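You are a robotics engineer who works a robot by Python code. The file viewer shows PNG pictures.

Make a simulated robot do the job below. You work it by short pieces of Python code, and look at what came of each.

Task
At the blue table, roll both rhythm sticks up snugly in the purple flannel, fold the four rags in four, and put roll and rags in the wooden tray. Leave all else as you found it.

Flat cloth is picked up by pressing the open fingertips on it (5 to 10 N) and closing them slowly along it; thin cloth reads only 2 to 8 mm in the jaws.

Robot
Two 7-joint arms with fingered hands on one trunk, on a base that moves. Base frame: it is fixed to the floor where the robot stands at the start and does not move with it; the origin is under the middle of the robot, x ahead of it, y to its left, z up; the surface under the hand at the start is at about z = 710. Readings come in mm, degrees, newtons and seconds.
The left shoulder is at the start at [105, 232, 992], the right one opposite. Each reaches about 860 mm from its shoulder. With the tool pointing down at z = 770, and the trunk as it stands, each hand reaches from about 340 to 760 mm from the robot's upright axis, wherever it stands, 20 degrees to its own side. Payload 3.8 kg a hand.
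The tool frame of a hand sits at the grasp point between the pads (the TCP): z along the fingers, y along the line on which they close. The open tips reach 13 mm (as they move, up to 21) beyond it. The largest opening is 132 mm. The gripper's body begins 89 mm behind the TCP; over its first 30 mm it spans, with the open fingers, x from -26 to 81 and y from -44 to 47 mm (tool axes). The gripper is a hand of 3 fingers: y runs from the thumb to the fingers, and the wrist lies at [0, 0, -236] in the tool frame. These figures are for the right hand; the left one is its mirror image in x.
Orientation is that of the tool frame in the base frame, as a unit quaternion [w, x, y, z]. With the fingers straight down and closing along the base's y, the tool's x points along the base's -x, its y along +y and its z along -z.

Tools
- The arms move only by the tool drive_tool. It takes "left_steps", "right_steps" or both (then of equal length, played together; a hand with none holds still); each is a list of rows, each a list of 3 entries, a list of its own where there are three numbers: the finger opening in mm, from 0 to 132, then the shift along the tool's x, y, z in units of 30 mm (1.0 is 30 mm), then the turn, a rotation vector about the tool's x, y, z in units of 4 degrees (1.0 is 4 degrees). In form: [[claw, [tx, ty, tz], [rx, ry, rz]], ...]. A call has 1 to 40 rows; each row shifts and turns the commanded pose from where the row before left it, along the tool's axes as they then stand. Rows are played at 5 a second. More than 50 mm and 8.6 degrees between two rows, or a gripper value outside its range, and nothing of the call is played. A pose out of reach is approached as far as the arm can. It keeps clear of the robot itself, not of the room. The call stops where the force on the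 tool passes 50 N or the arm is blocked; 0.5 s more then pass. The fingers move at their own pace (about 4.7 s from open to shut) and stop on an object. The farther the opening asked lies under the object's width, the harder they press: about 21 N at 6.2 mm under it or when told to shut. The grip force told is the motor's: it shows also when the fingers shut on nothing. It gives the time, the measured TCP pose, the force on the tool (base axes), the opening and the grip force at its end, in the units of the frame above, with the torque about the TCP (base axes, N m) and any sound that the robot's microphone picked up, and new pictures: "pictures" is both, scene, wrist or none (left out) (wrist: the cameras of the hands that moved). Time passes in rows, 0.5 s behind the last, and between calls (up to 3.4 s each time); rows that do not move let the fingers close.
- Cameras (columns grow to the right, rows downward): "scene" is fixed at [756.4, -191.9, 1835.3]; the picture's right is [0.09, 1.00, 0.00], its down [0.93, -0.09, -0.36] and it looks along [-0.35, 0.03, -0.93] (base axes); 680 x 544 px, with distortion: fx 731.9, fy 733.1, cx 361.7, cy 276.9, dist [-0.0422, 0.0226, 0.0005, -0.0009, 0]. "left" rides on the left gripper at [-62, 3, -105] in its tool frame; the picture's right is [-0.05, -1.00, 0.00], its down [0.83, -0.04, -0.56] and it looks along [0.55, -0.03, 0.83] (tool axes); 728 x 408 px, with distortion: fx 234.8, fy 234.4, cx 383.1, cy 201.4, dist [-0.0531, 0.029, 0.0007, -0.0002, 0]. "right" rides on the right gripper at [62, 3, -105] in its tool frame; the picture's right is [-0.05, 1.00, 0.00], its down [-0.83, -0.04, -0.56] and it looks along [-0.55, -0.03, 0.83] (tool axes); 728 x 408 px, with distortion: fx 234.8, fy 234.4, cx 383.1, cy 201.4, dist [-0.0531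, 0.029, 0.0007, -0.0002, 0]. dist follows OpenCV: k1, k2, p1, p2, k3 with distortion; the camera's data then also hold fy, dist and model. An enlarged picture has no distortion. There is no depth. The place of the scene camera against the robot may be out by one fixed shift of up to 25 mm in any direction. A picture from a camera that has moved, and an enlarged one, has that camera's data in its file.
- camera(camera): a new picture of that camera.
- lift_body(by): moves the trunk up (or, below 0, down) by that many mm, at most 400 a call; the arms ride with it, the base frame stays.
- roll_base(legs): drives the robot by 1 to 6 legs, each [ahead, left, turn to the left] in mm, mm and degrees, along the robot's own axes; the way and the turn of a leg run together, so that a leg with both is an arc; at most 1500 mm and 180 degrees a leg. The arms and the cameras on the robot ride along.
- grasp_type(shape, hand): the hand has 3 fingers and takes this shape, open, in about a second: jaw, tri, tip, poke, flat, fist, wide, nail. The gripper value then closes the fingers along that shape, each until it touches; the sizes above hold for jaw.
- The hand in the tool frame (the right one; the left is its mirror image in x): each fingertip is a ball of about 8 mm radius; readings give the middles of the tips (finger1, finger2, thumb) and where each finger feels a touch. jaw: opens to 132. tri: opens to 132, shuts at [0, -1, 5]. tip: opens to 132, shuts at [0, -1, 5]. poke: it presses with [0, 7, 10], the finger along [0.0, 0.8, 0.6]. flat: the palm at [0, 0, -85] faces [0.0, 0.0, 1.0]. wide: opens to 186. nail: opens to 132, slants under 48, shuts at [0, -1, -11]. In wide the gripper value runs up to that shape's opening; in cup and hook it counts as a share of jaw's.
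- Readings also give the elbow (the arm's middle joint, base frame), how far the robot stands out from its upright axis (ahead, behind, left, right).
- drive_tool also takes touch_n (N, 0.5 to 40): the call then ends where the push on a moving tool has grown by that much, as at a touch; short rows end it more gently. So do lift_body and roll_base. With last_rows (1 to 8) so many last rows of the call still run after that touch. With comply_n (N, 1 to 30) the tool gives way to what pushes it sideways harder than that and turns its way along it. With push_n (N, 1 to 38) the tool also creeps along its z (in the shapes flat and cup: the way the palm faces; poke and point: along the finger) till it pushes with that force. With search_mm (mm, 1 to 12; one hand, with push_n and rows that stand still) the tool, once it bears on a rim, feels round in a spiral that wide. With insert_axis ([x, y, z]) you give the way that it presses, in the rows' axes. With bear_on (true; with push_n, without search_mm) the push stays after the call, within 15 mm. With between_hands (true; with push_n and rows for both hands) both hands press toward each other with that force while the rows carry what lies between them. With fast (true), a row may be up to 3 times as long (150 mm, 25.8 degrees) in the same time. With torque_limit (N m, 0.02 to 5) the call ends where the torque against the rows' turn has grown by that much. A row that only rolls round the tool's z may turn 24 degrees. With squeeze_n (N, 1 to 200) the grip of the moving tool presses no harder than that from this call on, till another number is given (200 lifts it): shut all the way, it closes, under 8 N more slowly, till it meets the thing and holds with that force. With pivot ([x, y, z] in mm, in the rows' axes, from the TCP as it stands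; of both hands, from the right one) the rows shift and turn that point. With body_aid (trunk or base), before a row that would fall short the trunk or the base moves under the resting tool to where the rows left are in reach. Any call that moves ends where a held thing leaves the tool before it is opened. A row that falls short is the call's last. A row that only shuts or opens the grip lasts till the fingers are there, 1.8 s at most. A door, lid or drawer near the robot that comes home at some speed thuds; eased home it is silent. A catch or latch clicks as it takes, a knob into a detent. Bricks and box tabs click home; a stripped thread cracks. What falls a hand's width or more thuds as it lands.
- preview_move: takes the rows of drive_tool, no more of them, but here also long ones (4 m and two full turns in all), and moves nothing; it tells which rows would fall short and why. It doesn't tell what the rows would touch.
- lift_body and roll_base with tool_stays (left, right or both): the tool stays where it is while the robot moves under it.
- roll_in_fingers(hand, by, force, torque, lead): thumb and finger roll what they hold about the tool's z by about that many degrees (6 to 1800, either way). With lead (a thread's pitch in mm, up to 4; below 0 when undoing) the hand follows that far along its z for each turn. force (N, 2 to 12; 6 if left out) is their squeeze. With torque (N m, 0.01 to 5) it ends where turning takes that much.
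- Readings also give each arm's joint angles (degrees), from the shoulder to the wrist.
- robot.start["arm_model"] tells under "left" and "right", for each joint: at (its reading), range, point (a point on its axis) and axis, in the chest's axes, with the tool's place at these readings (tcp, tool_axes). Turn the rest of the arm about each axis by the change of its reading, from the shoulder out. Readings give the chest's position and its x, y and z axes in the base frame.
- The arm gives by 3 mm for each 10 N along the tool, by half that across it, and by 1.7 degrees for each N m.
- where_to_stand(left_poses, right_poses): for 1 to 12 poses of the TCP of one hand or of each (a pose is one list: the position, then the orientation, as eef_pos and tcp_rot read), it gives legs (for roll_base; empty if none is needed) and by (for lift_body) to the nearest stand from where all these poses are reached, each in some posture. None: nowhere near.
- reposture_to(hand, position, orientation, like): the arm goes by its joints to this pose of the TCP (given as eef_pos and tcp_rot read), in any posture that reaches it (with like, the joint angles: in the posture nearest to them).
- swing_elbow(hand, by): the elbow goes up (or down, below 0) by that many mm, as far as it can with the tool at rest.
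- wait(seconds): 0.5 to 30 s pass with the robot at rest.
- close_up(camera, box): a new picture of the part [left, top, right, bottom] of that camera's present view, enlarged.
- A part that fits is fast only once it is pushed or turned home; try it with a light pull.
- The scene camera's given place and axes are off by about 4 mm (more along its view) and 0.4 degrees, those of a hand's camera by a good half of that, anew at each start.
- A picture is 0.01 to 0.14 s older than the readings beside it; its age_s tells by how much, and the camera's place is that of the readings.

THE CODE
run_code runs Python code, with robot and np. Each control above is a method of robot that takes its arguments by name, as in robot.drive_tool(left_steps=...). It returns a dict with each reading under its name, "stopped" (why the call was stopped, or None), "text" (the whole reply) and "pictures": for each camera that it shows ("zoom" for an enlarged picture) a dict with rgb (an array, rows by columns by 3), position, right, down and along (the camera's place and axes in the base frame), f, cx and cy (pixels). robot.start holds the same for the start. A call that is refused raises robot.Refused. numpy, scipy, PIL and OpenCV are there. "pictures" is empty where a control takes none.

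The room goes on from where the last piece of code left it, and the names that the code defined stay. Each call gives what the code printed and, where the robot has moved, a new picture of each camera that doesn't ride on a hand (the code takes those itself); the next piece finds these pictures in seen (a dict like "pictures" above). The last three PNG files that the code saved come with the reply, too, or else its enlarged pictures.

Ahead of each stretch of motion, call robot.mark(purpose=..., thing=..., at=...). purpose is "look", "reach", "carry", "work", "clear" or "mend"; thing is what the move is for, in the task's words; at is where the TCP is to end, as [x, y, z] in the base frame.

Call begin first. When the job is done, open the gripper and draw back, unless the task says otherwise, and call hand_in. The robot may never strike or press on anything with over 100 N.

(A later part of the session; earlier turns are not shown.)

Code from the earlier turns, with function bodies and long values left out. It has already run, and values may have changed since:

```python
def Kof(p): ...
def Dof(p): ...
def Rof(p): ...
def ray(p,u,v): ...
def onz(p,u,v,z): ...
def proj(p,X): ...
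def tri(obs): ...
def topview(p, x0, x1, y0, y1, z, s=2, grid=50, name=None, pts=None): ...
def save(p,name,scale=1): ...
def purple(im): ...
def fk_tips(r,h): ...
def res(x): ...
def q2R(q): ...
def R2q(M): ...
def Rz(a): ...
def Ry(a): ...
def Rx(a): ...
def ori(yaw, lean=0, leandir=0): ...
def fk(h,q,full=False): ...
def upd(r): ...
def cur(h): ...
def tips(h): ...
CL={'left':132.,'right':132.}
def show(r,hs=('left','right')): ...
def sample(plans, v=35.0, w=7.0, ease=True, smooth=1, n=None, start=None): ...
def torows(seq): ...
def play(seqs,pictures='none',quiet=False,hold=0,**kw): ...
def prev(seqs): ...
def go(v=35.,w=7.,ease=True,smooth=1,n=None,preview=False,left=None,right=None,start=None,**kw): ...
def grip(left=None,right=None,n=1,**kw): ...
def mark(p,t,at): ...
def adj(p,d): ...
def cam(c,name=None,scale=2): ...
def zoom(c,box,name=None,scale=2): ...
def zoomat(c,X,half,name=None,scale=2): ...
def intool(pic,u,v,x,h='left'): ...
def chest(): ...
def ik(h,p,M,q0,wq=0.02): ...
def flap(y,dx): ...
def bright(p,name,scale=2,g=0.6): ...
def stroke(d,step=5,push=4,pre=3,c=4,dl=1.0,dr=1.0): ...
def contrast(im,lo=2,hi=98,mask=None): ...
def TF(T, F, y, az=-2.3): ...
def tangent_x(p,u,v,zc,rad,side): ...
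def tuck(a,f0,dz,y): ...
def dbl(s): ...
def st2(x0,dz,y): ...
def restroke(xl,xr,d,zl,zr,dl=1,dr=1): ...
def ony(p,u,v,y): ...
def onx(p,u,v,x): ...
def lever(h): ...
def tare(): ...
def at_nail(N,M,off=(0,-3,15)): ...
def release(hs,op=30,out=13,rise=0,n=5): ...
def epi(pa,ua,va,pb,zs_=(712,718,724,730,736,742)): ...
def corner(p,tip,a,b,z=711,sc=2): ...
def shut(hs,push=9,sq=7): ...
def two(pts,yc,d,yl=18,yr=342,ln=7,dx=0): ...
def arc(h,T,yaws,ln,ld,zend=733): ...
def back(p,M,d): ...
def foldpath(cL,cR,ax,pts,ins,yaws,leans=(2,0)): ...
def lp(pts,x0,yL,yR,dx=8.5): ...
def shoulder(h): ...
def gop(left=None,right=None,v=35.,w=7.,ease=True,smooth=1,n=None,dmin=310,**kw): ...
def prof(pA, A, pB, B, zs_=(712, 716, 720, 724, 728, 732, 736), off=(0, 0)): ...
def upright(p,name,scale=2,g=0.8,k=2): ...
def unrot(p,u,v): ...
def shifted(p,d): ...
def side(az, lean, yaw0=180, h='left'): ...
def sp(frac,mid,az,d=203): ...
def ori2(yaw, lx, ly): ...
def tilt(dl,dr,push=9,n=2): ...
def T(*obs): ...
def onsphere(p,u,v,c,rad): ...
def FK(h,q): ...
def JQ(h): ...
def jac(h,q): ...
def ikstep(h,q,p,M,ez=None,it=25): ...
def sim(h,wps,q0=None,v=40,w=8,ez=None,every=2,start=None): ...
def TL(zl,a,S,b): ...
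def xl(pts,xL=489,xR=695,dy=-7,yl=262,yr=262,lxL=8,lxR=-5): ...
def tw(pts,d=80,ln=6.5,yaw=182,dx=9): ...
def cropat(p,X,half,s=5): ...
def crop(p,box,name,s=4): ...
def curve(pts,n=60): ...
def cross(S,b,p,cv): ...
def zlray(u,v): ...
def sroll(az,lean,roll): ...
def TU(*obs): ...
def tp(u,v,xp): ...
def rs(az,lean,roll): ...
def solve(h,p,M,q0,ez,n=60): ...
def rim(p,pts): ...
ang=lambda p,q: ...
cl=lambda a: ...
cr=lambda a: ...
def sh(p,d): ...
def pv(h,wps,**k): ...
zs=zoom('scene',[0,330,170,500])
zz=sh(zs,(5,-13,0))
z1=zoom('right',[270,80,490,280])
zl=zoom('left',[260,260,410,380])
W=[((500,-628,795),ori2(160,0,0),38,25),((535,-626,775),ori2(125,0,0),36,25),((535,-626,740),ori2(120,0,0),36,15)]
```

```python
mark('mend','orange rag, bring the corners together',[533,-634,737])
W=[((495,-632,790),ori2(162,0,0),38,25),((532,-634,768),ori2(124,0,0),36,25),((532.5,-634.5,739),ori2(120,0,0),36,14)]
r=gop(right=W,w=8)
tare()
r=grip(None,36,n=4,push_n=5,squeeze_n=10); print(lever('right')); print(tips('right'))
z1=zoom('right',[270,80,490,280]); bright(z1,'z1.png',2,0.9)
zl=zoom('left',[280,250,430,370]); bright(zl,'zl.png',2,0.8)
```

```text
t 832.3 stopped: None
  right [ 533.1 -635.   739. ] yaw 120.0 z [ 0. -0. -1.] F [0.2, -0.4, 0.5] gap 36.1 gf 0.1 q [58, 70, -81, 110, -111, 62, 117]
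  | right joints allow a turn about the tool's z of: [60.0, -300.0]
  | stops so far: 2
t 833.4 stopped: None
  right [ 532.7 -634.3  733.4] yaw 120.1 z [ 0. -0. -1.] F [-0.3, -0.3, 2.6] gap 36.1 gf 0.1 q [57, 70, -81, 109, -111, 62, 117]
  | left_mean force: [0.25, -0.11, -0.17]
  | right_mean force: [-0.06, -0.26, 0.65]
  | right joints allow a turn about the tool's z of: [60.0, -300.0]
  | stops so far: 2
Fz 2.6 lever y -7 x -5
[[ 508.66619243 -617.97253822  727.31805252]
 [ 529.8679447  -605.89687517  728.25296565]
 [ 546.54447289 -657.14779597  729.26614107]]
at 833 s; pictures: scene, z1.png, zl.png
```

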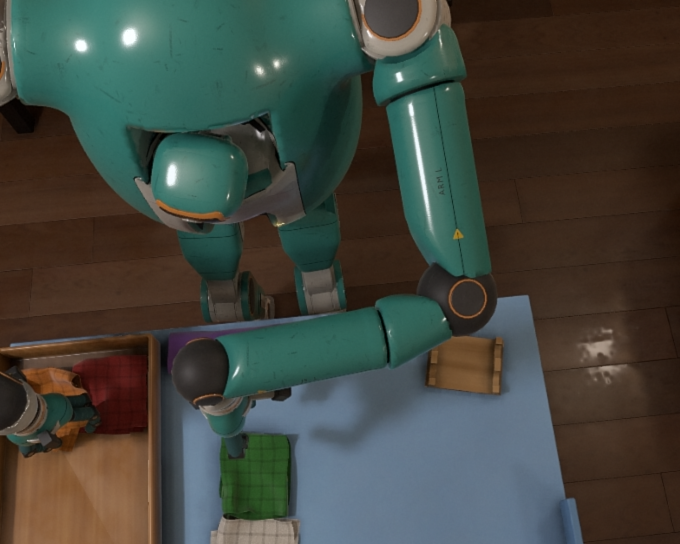

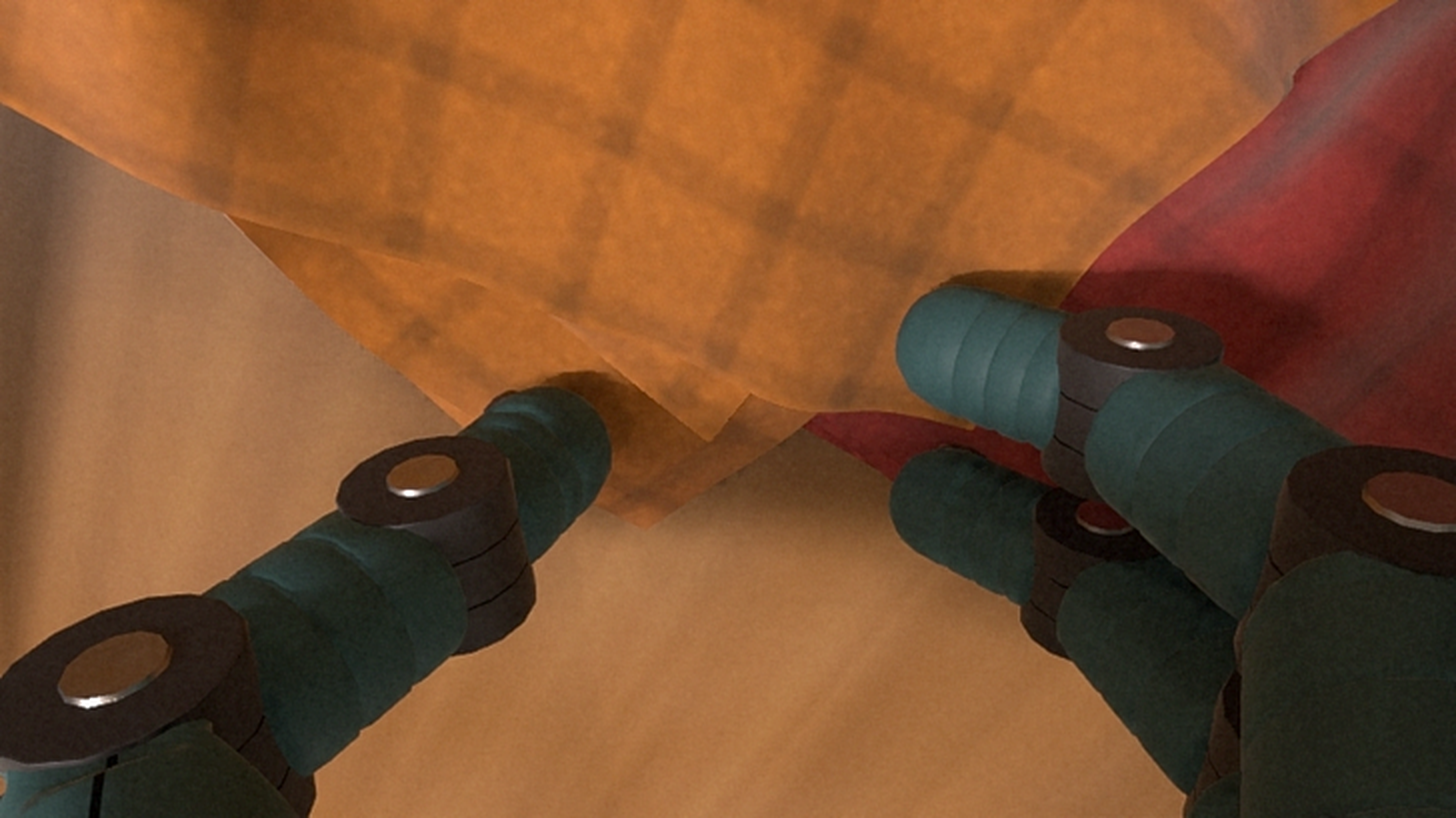

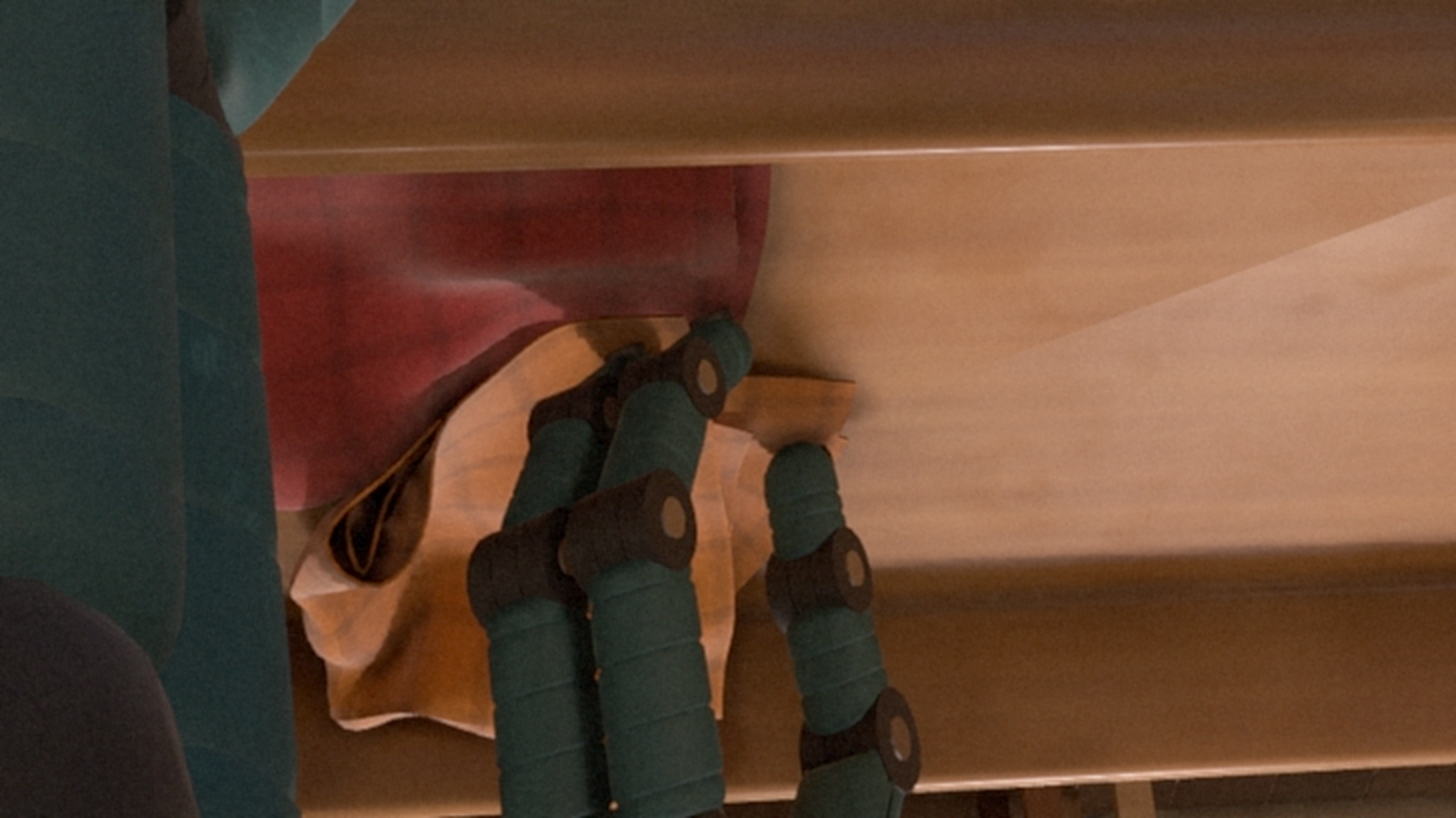

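```python
r=gop(right=[((532,-637,746),ori2(117,0,0),42,10),((531,-643,746),ori2(111,0,0),50,10),((531,-643,735),ori2(111,0,0),50,8)])
tare()
r=grip(None,50,n=4,push_n=5,squeeze_n=10); print(lever('right')); print(tips('right'))
z1=zoom('right',[270,80,490,280]); bright(z1,'z1.png',2,0.9)
```

```text
t 834.6 stopped: None
  right [ 531.5 -643.4  734.1] yaw 110.8 z [ 0. -0. -1.] F [-0.1, -0.2, 0.7] gap 49.4 gf 0.1 q [56, 71, -79, 109, -111, 62, 125]
  | right joints allow a turn about the tool's z of: [50.0, -300.0]
  | stops so far: 2
t 835.6 stopped: None
  right [ 531.4 -643.1  732.7] yaw 110.7 z [ 0.  0. -1.] F [-0.7, -0.3, 5.4] gap 49.4 gf 0.0 q [56, 71, -79, 108, -111, 61, 124]
  | left_mean force: [0.23, -0.12, -0.19]
  | right_mean force: [-0.52, -0.38, 3.66]
  | right joints allow a turn about the tool's z of: [50.0, -300.0]
  | stops so far: 2
Fz 5.4 lever y 26 x 6
[[ 508.3968063  -616.19268341  727.62561395]
 [ 530.82001943 -607.91877784  727.58089557]
 [ 543.88747324 -674.93455366  728.74598874]]
at 836 s; pictures: scene, z1.png
```

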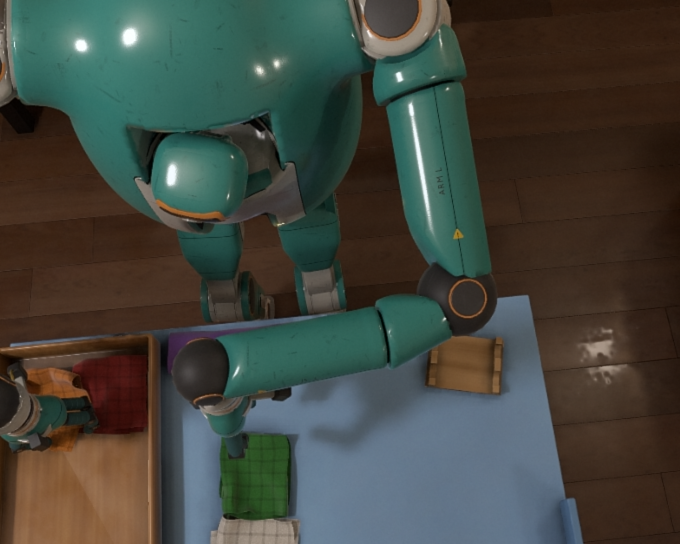

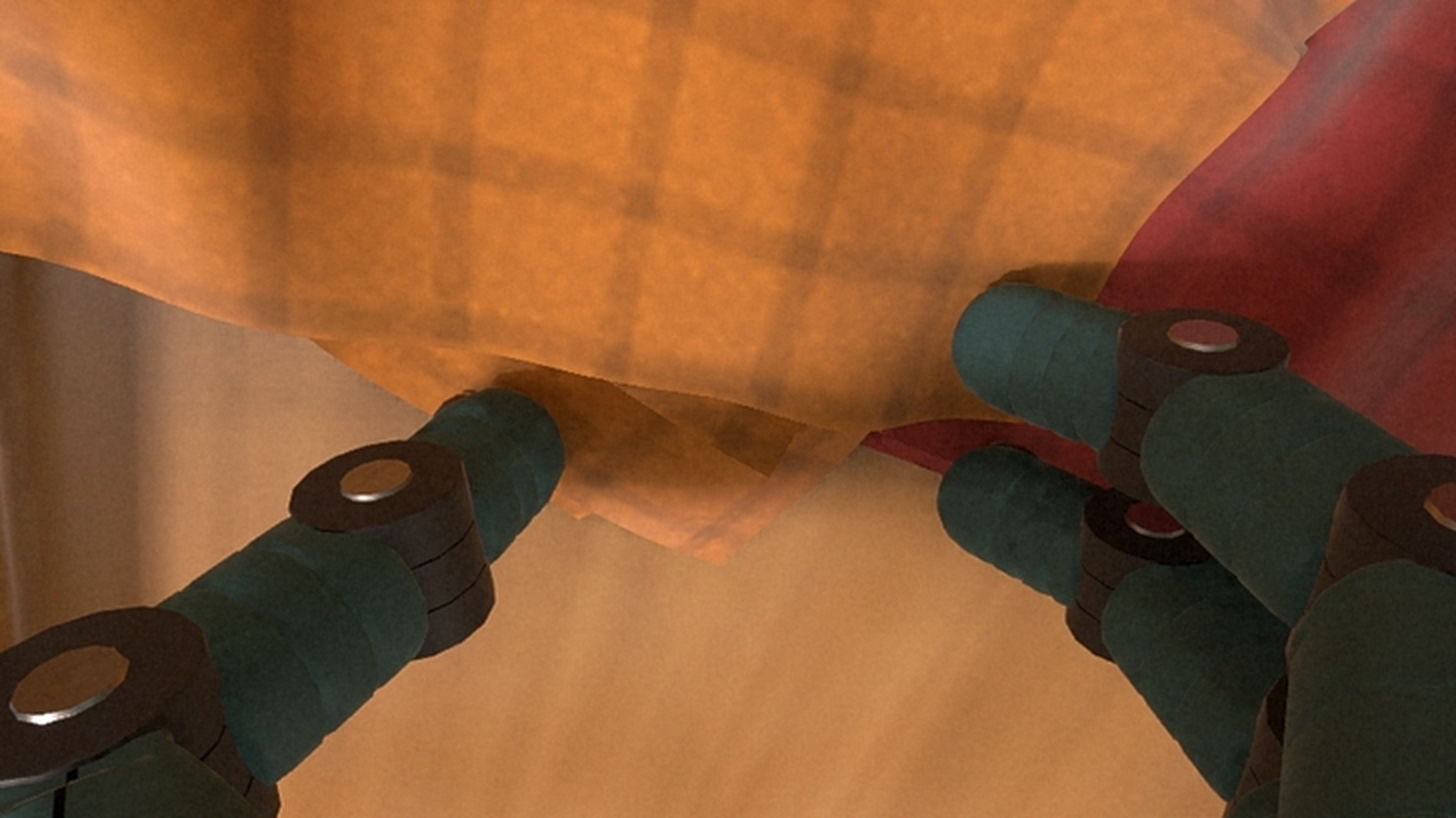

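```python
r=tilt(None,-1.5,push=6,n=2)
rows=[[50-4*(i+1),[0.82/30,2/30,0],[0,0,0.45]] for i in range(7)]+[[22,[0,0,0],[0,0,0]]]
r=upd(robot.drive_tool(right_steps=rows,push_n=6)); CL['right']=22; show(r,['right']); print(lever('right')); print(tips('right'))
z1=zoom('right',[270,20,530,260]); bright(z1,'z1.png',2,0.9)
zl=zoom('left',[260,250,410,380]); bright(zl,'zl.png',2,0.8)
zs=zoom('scene',[0,330,170,500]); bright(zs,'zs.png',2,0.6)
```

```text
t 836.5 stopped: None
  right [ 531.7 -643.9  732.1] yaw 110.9 z [-0.01  0.02 -1.  ] F [0.0, 0.5, 4.8] gap 50.0 gf 0.0 q [55, 71, -79, 108, -109, 60, 122]
  | left_mean force: [0.22, -0.1, -0.21]
  | right_mean force: [-0.02, 0.25, 4.99]
  | right joints allow a turn about the tool's z of: [50.0, -300.0]
  | stops so far: 2
Fz 4.8 lever y 2 x 11
t 838.6 stopped: None
  right [ 523.3 -631.7  730.6] yaw 98.5 z [-0.01  0.03 -1.  ] F [0.2, -0.8, 9.1] gap 18.1 gf 1.3 q [54, 70, -77, 110, -111, 62, 137]
  | right joints allow a turn about the tool's z of: [40.0, -320.0]
  | stops so far: 2
Fz 9.1 lever y 2 x 4
[[ 509.47775006 -620.53611822  727.96881203]
 [ 533.36556388 -616.02907855  726.8030743 ]
 [ 525.41336113 -645.28242003  728.50439249]]
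at 839 s; pictures: scene, z1.png, zl.png, zs.png
```

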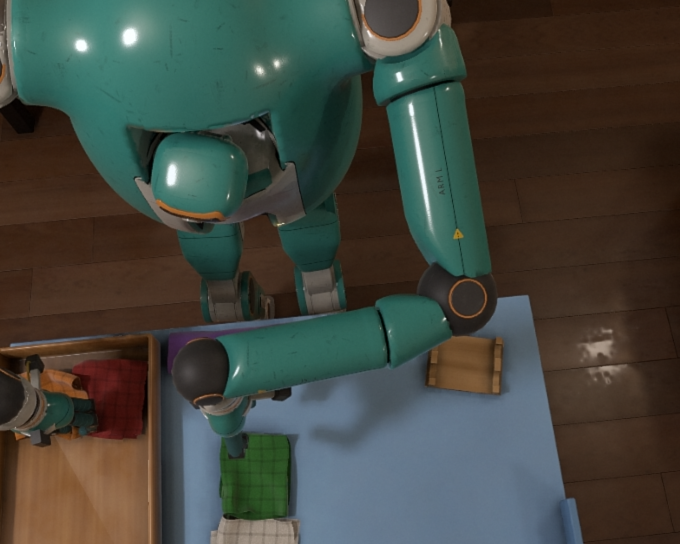

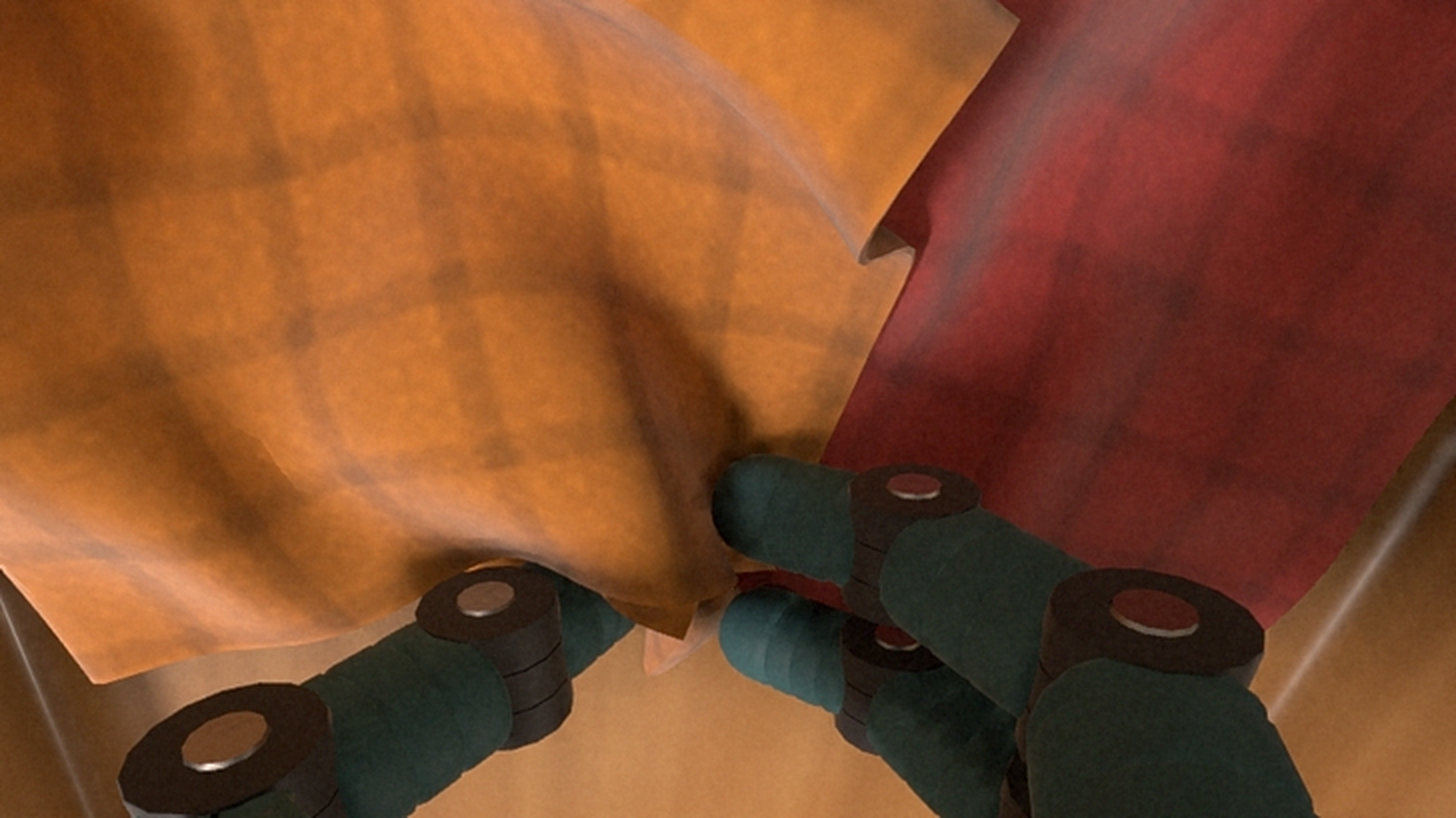

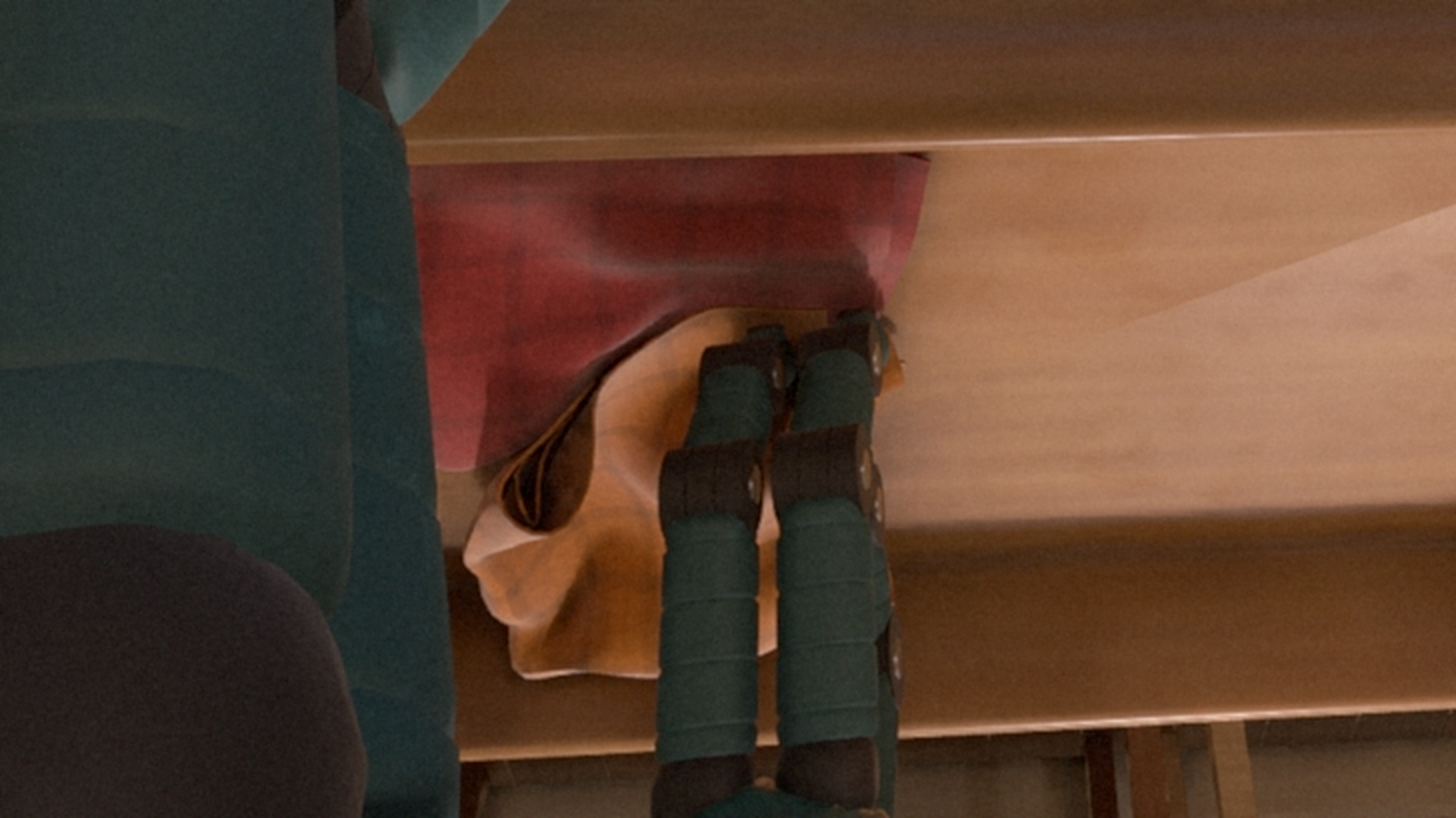

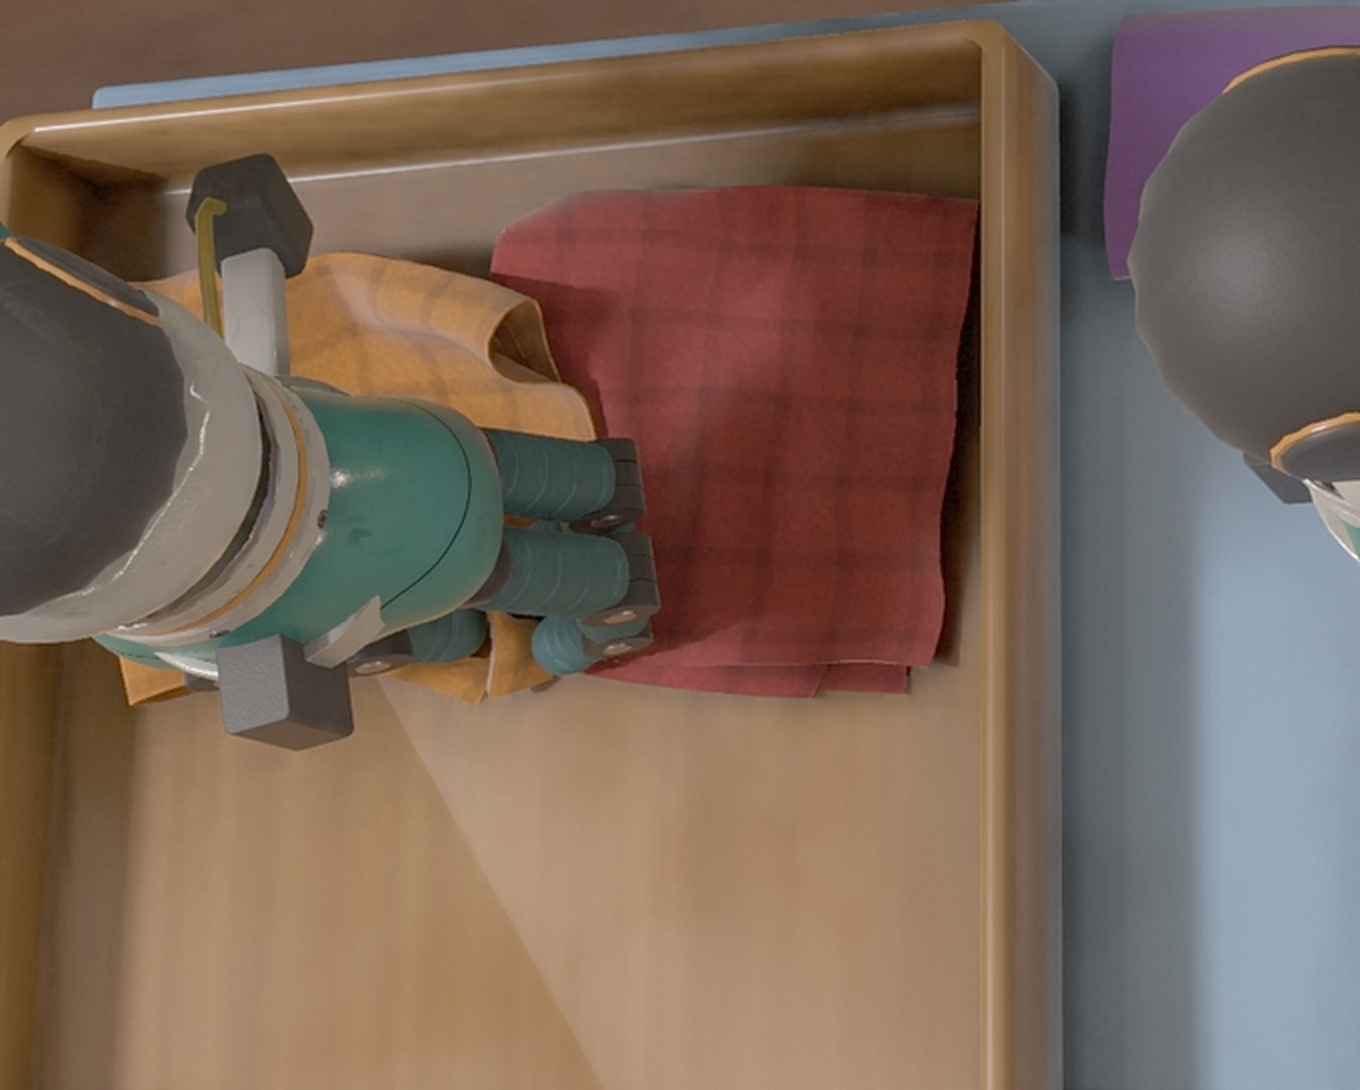

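```python
mark('clear','orange rag',[560,-650,810])
r=gop(right=[((525,-632,739),ori2(99,0,0),22,8),((547,-634,746),ori2(102,0,0),24,12),((565,-660,810),ori2(135,0,0),30,25)],w=8)
pr=cam('right'); bright(pr,'r.png',2,0.8)
zl=zoom('left',[260,250,410,380]); bright(zl,'zl.png',2,0.8)
zs=zoom('scene',[0,330,170,500]); bright(zs,'zs.png',2,0.6)
```

```text
t 840.8 stopped: None
  right [ 563.6 -659.6  807.6] yaw 134.8 z [ 0. -0. -1.] F [0.1, -0.4, 0.3] gap 28.6 gf 0.0 q [62, 76, -75, 109, -101, 68, 94]
  | right joints allow a turn about the tool's z of: [80.0, -260.0]
  | stops so far: 2
  err right [-1.4  0.4 -2.4] 0.3
at 841 s; pictures: scene, r.png, zl.png, zs.png
```

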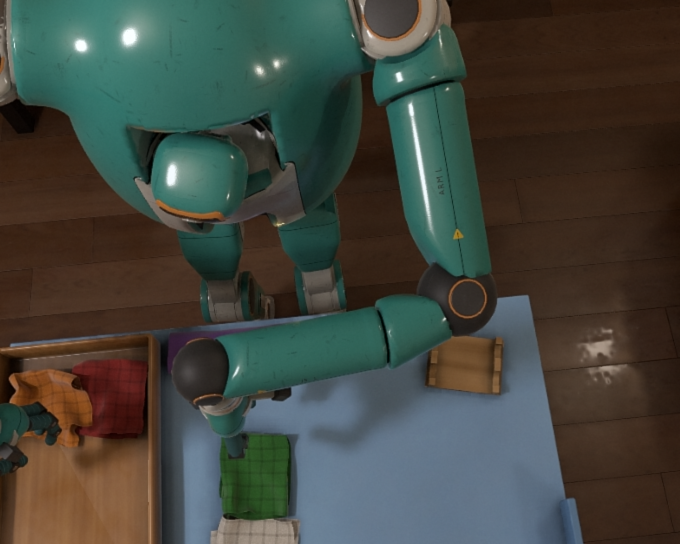

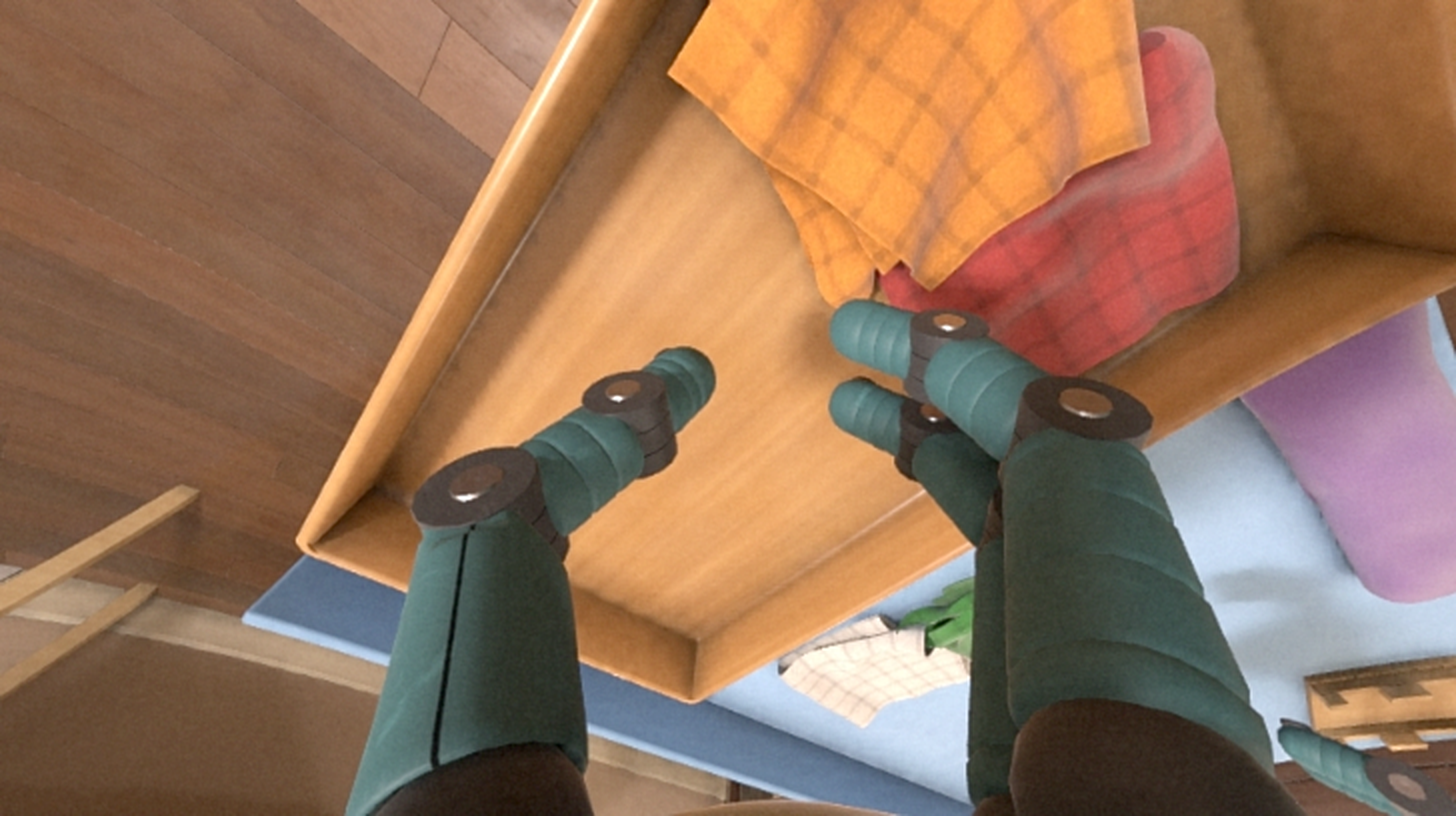

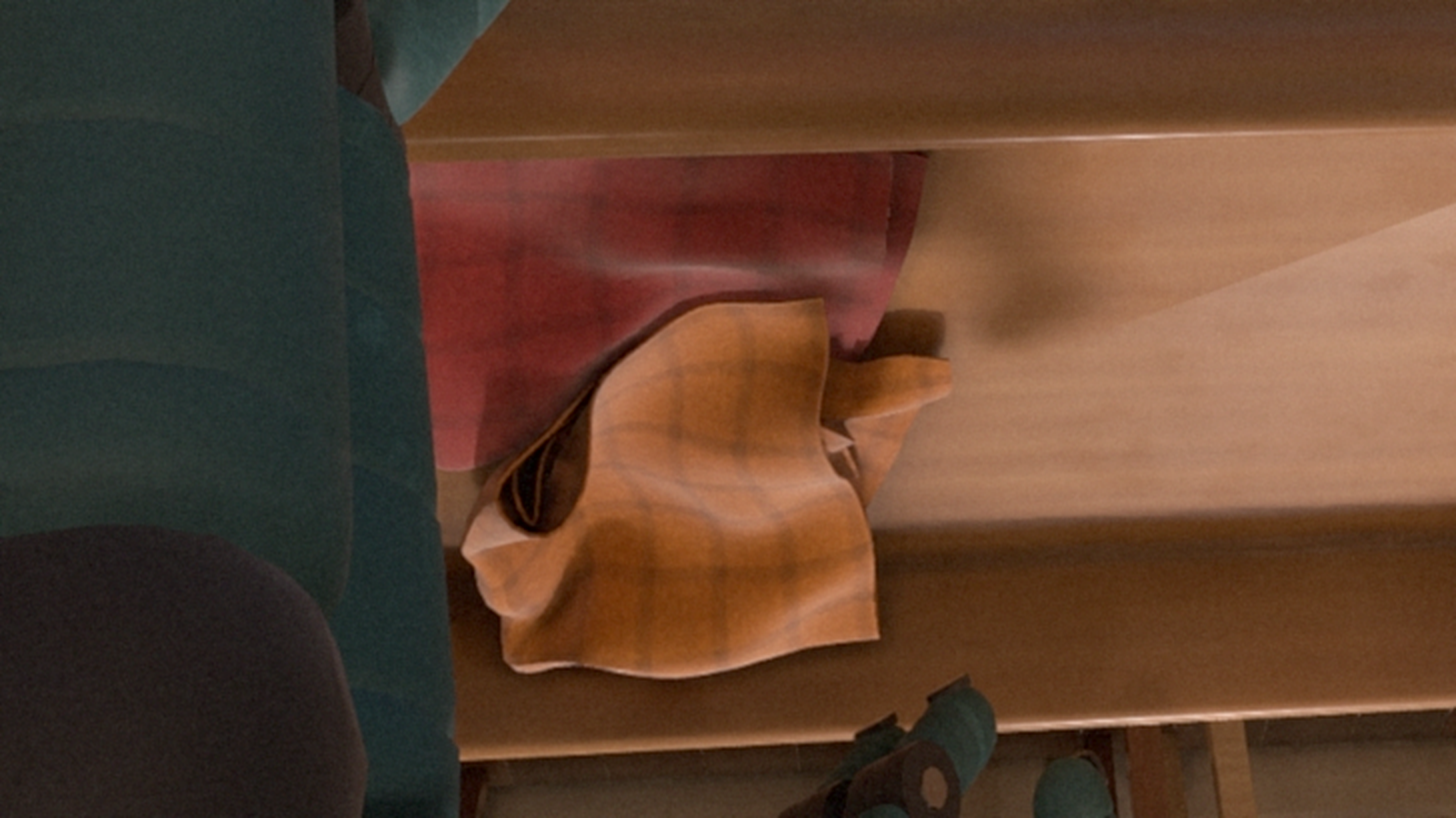

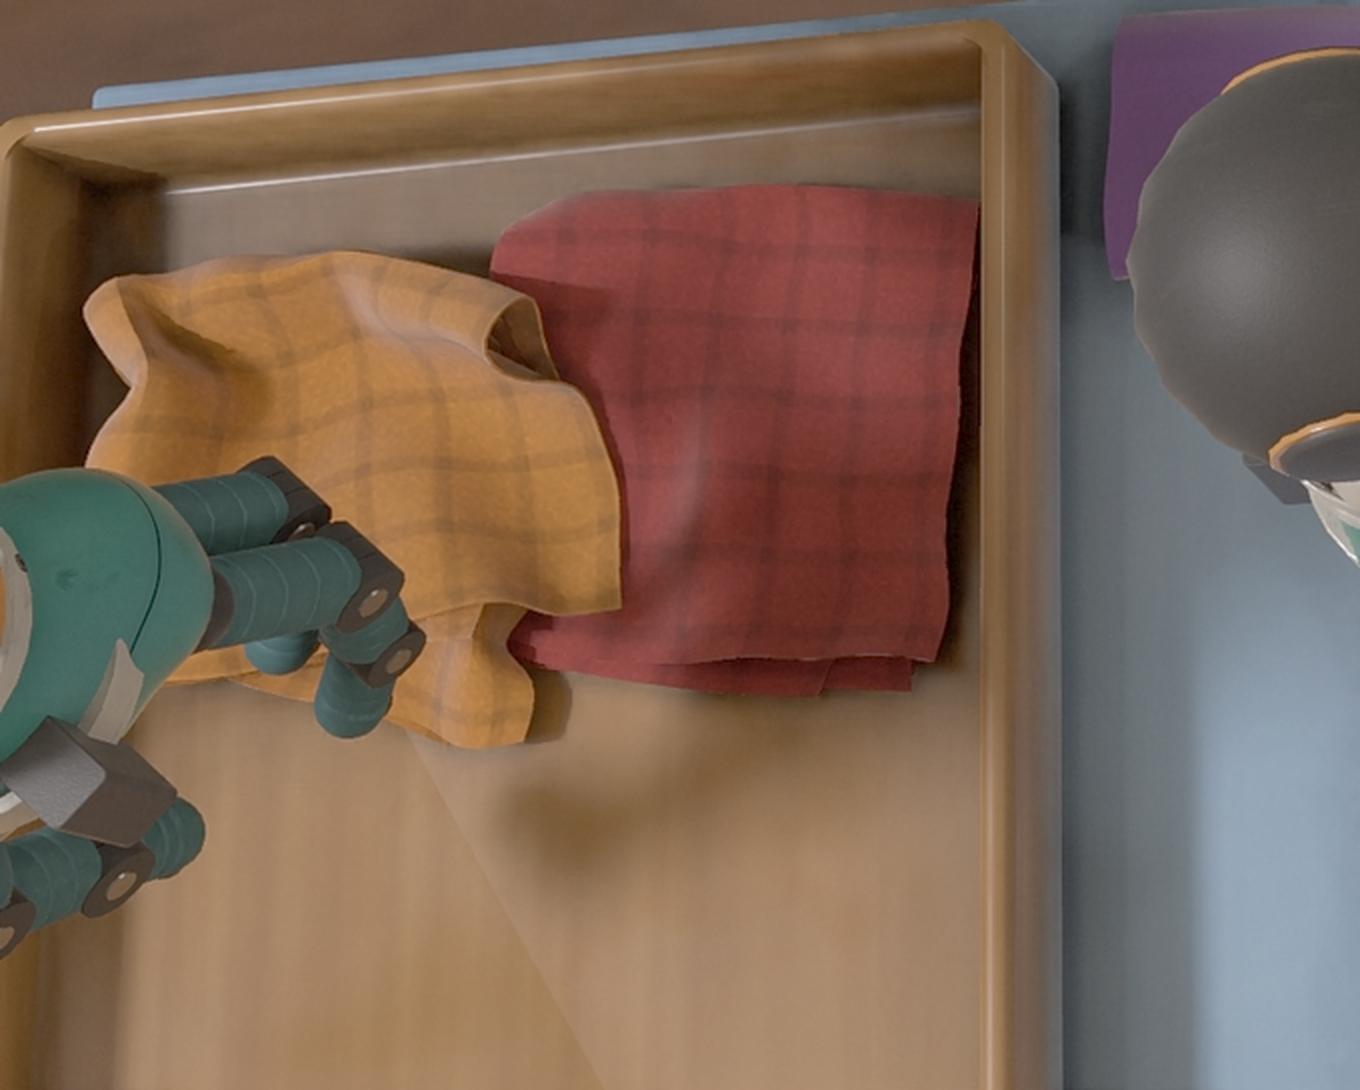

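```python
W=[((520,-662,800),ori2(110,0,0),50,30),((488,-663,778),ori2(92,0,0),58,20),((462,-663,752),ori2(90,0,0),58,14),((450,-663,739),ori2(90,0,0),58,10)]
sim('right',W,every=3); pv('right',W)
```

```text
0 [  62   76  -75  109 -101   68   94] elbow [ 361. -845. 1162.] margin 34 j 4
3 [  59   80  -75  116 -104   66  117] elbow [ 342. -857. 1165.] margin 28 j 4
6 [  53   82  -75  121 -110   63  145] elbow [ 323. -866. 1158.] margin 22 j 4
9 [  48   81  -77  123 -117   60  150] elbow [ 313. -869. 1146.] margin 20 j 4
11 [  47   81  -78  123 -119   59  152] elbow [ 310. -869. 1140.] margin 20 j 7
preview: every row is in reach
right fingertips at the last pose, as now bent (base frame): [[438.0, -640.0, 734.0], [462.0, -640.0, 733.0], [450.0, -687.0, 734.0]]
at 841 s; pictures: scene
```

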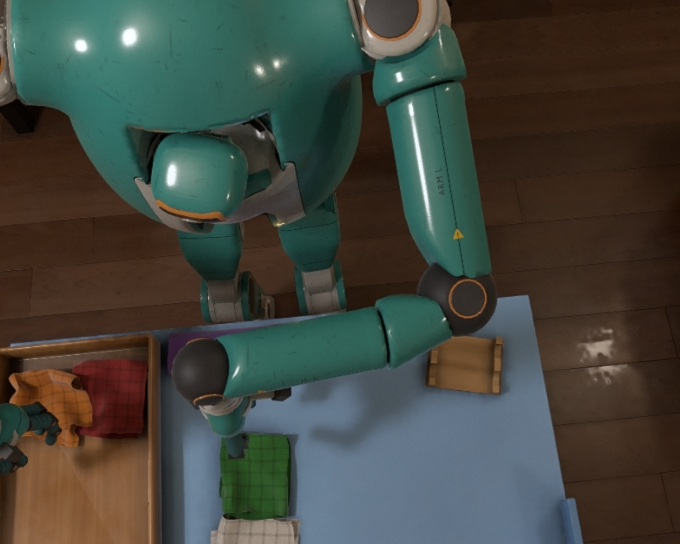

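```python
mark('work','orange rag, press the fold flat',[450,-663,735])
r=gop(right=W,w=8)
tare()
r=grip(None,58,n=6,push_n=10); print(lever('right')); print(tips('right'))
pr=cam('right'); bright(pr,'r.png',2,0.8)
zl=zoom('left',[250,250,400,380]); bright(zl,'zl.png',2,0.8)
zs=zoom('scene',[0,330,170,500]); bright(zs,'zs.png',2,0.6)
```

```text
t 843.4 stopped: None
  right [ 449.8 -663.6  739.3] yaw 90.0 z [ 0. -0. -1.] F [0.1, -0.4, 1.1] gap 57.6 gf 0.2 q [48, 81, -79, 123, -119, 59, 152]
  | right joints allow a turn about the tool's z of: [20.0, -350.0]
  | stops so far: 2
t 844.7 stopped: None
  right [ 450.3 -662.7  732.9] yaw 90.1 z [-0.    0.01 -1.  ] F [-1.4, -0.7, 9.3] gap 57.8 gf 0.0 q [47, 80, -79, 122, -120, 58, 151]
  | left_mean force: [0.29, -0.05, 0.02]
  | right_mean force: [-0.27, -0.59, 4.61]
  | right joints allow a turn about the tool's z of: [20.0, -350.0]
  | stops so far: 2
Fz 9.3 lever y 23 x 4
[[ 438.12679133 -626.09133209  727.519626  ]
 [ 461.82534275 -625.34274657  727.32397176]
 [ 450.67657283 -700.97283427  728.3702815 ]]
at 845 s; pictures: scene, r.png, zl.png, zs.png
```

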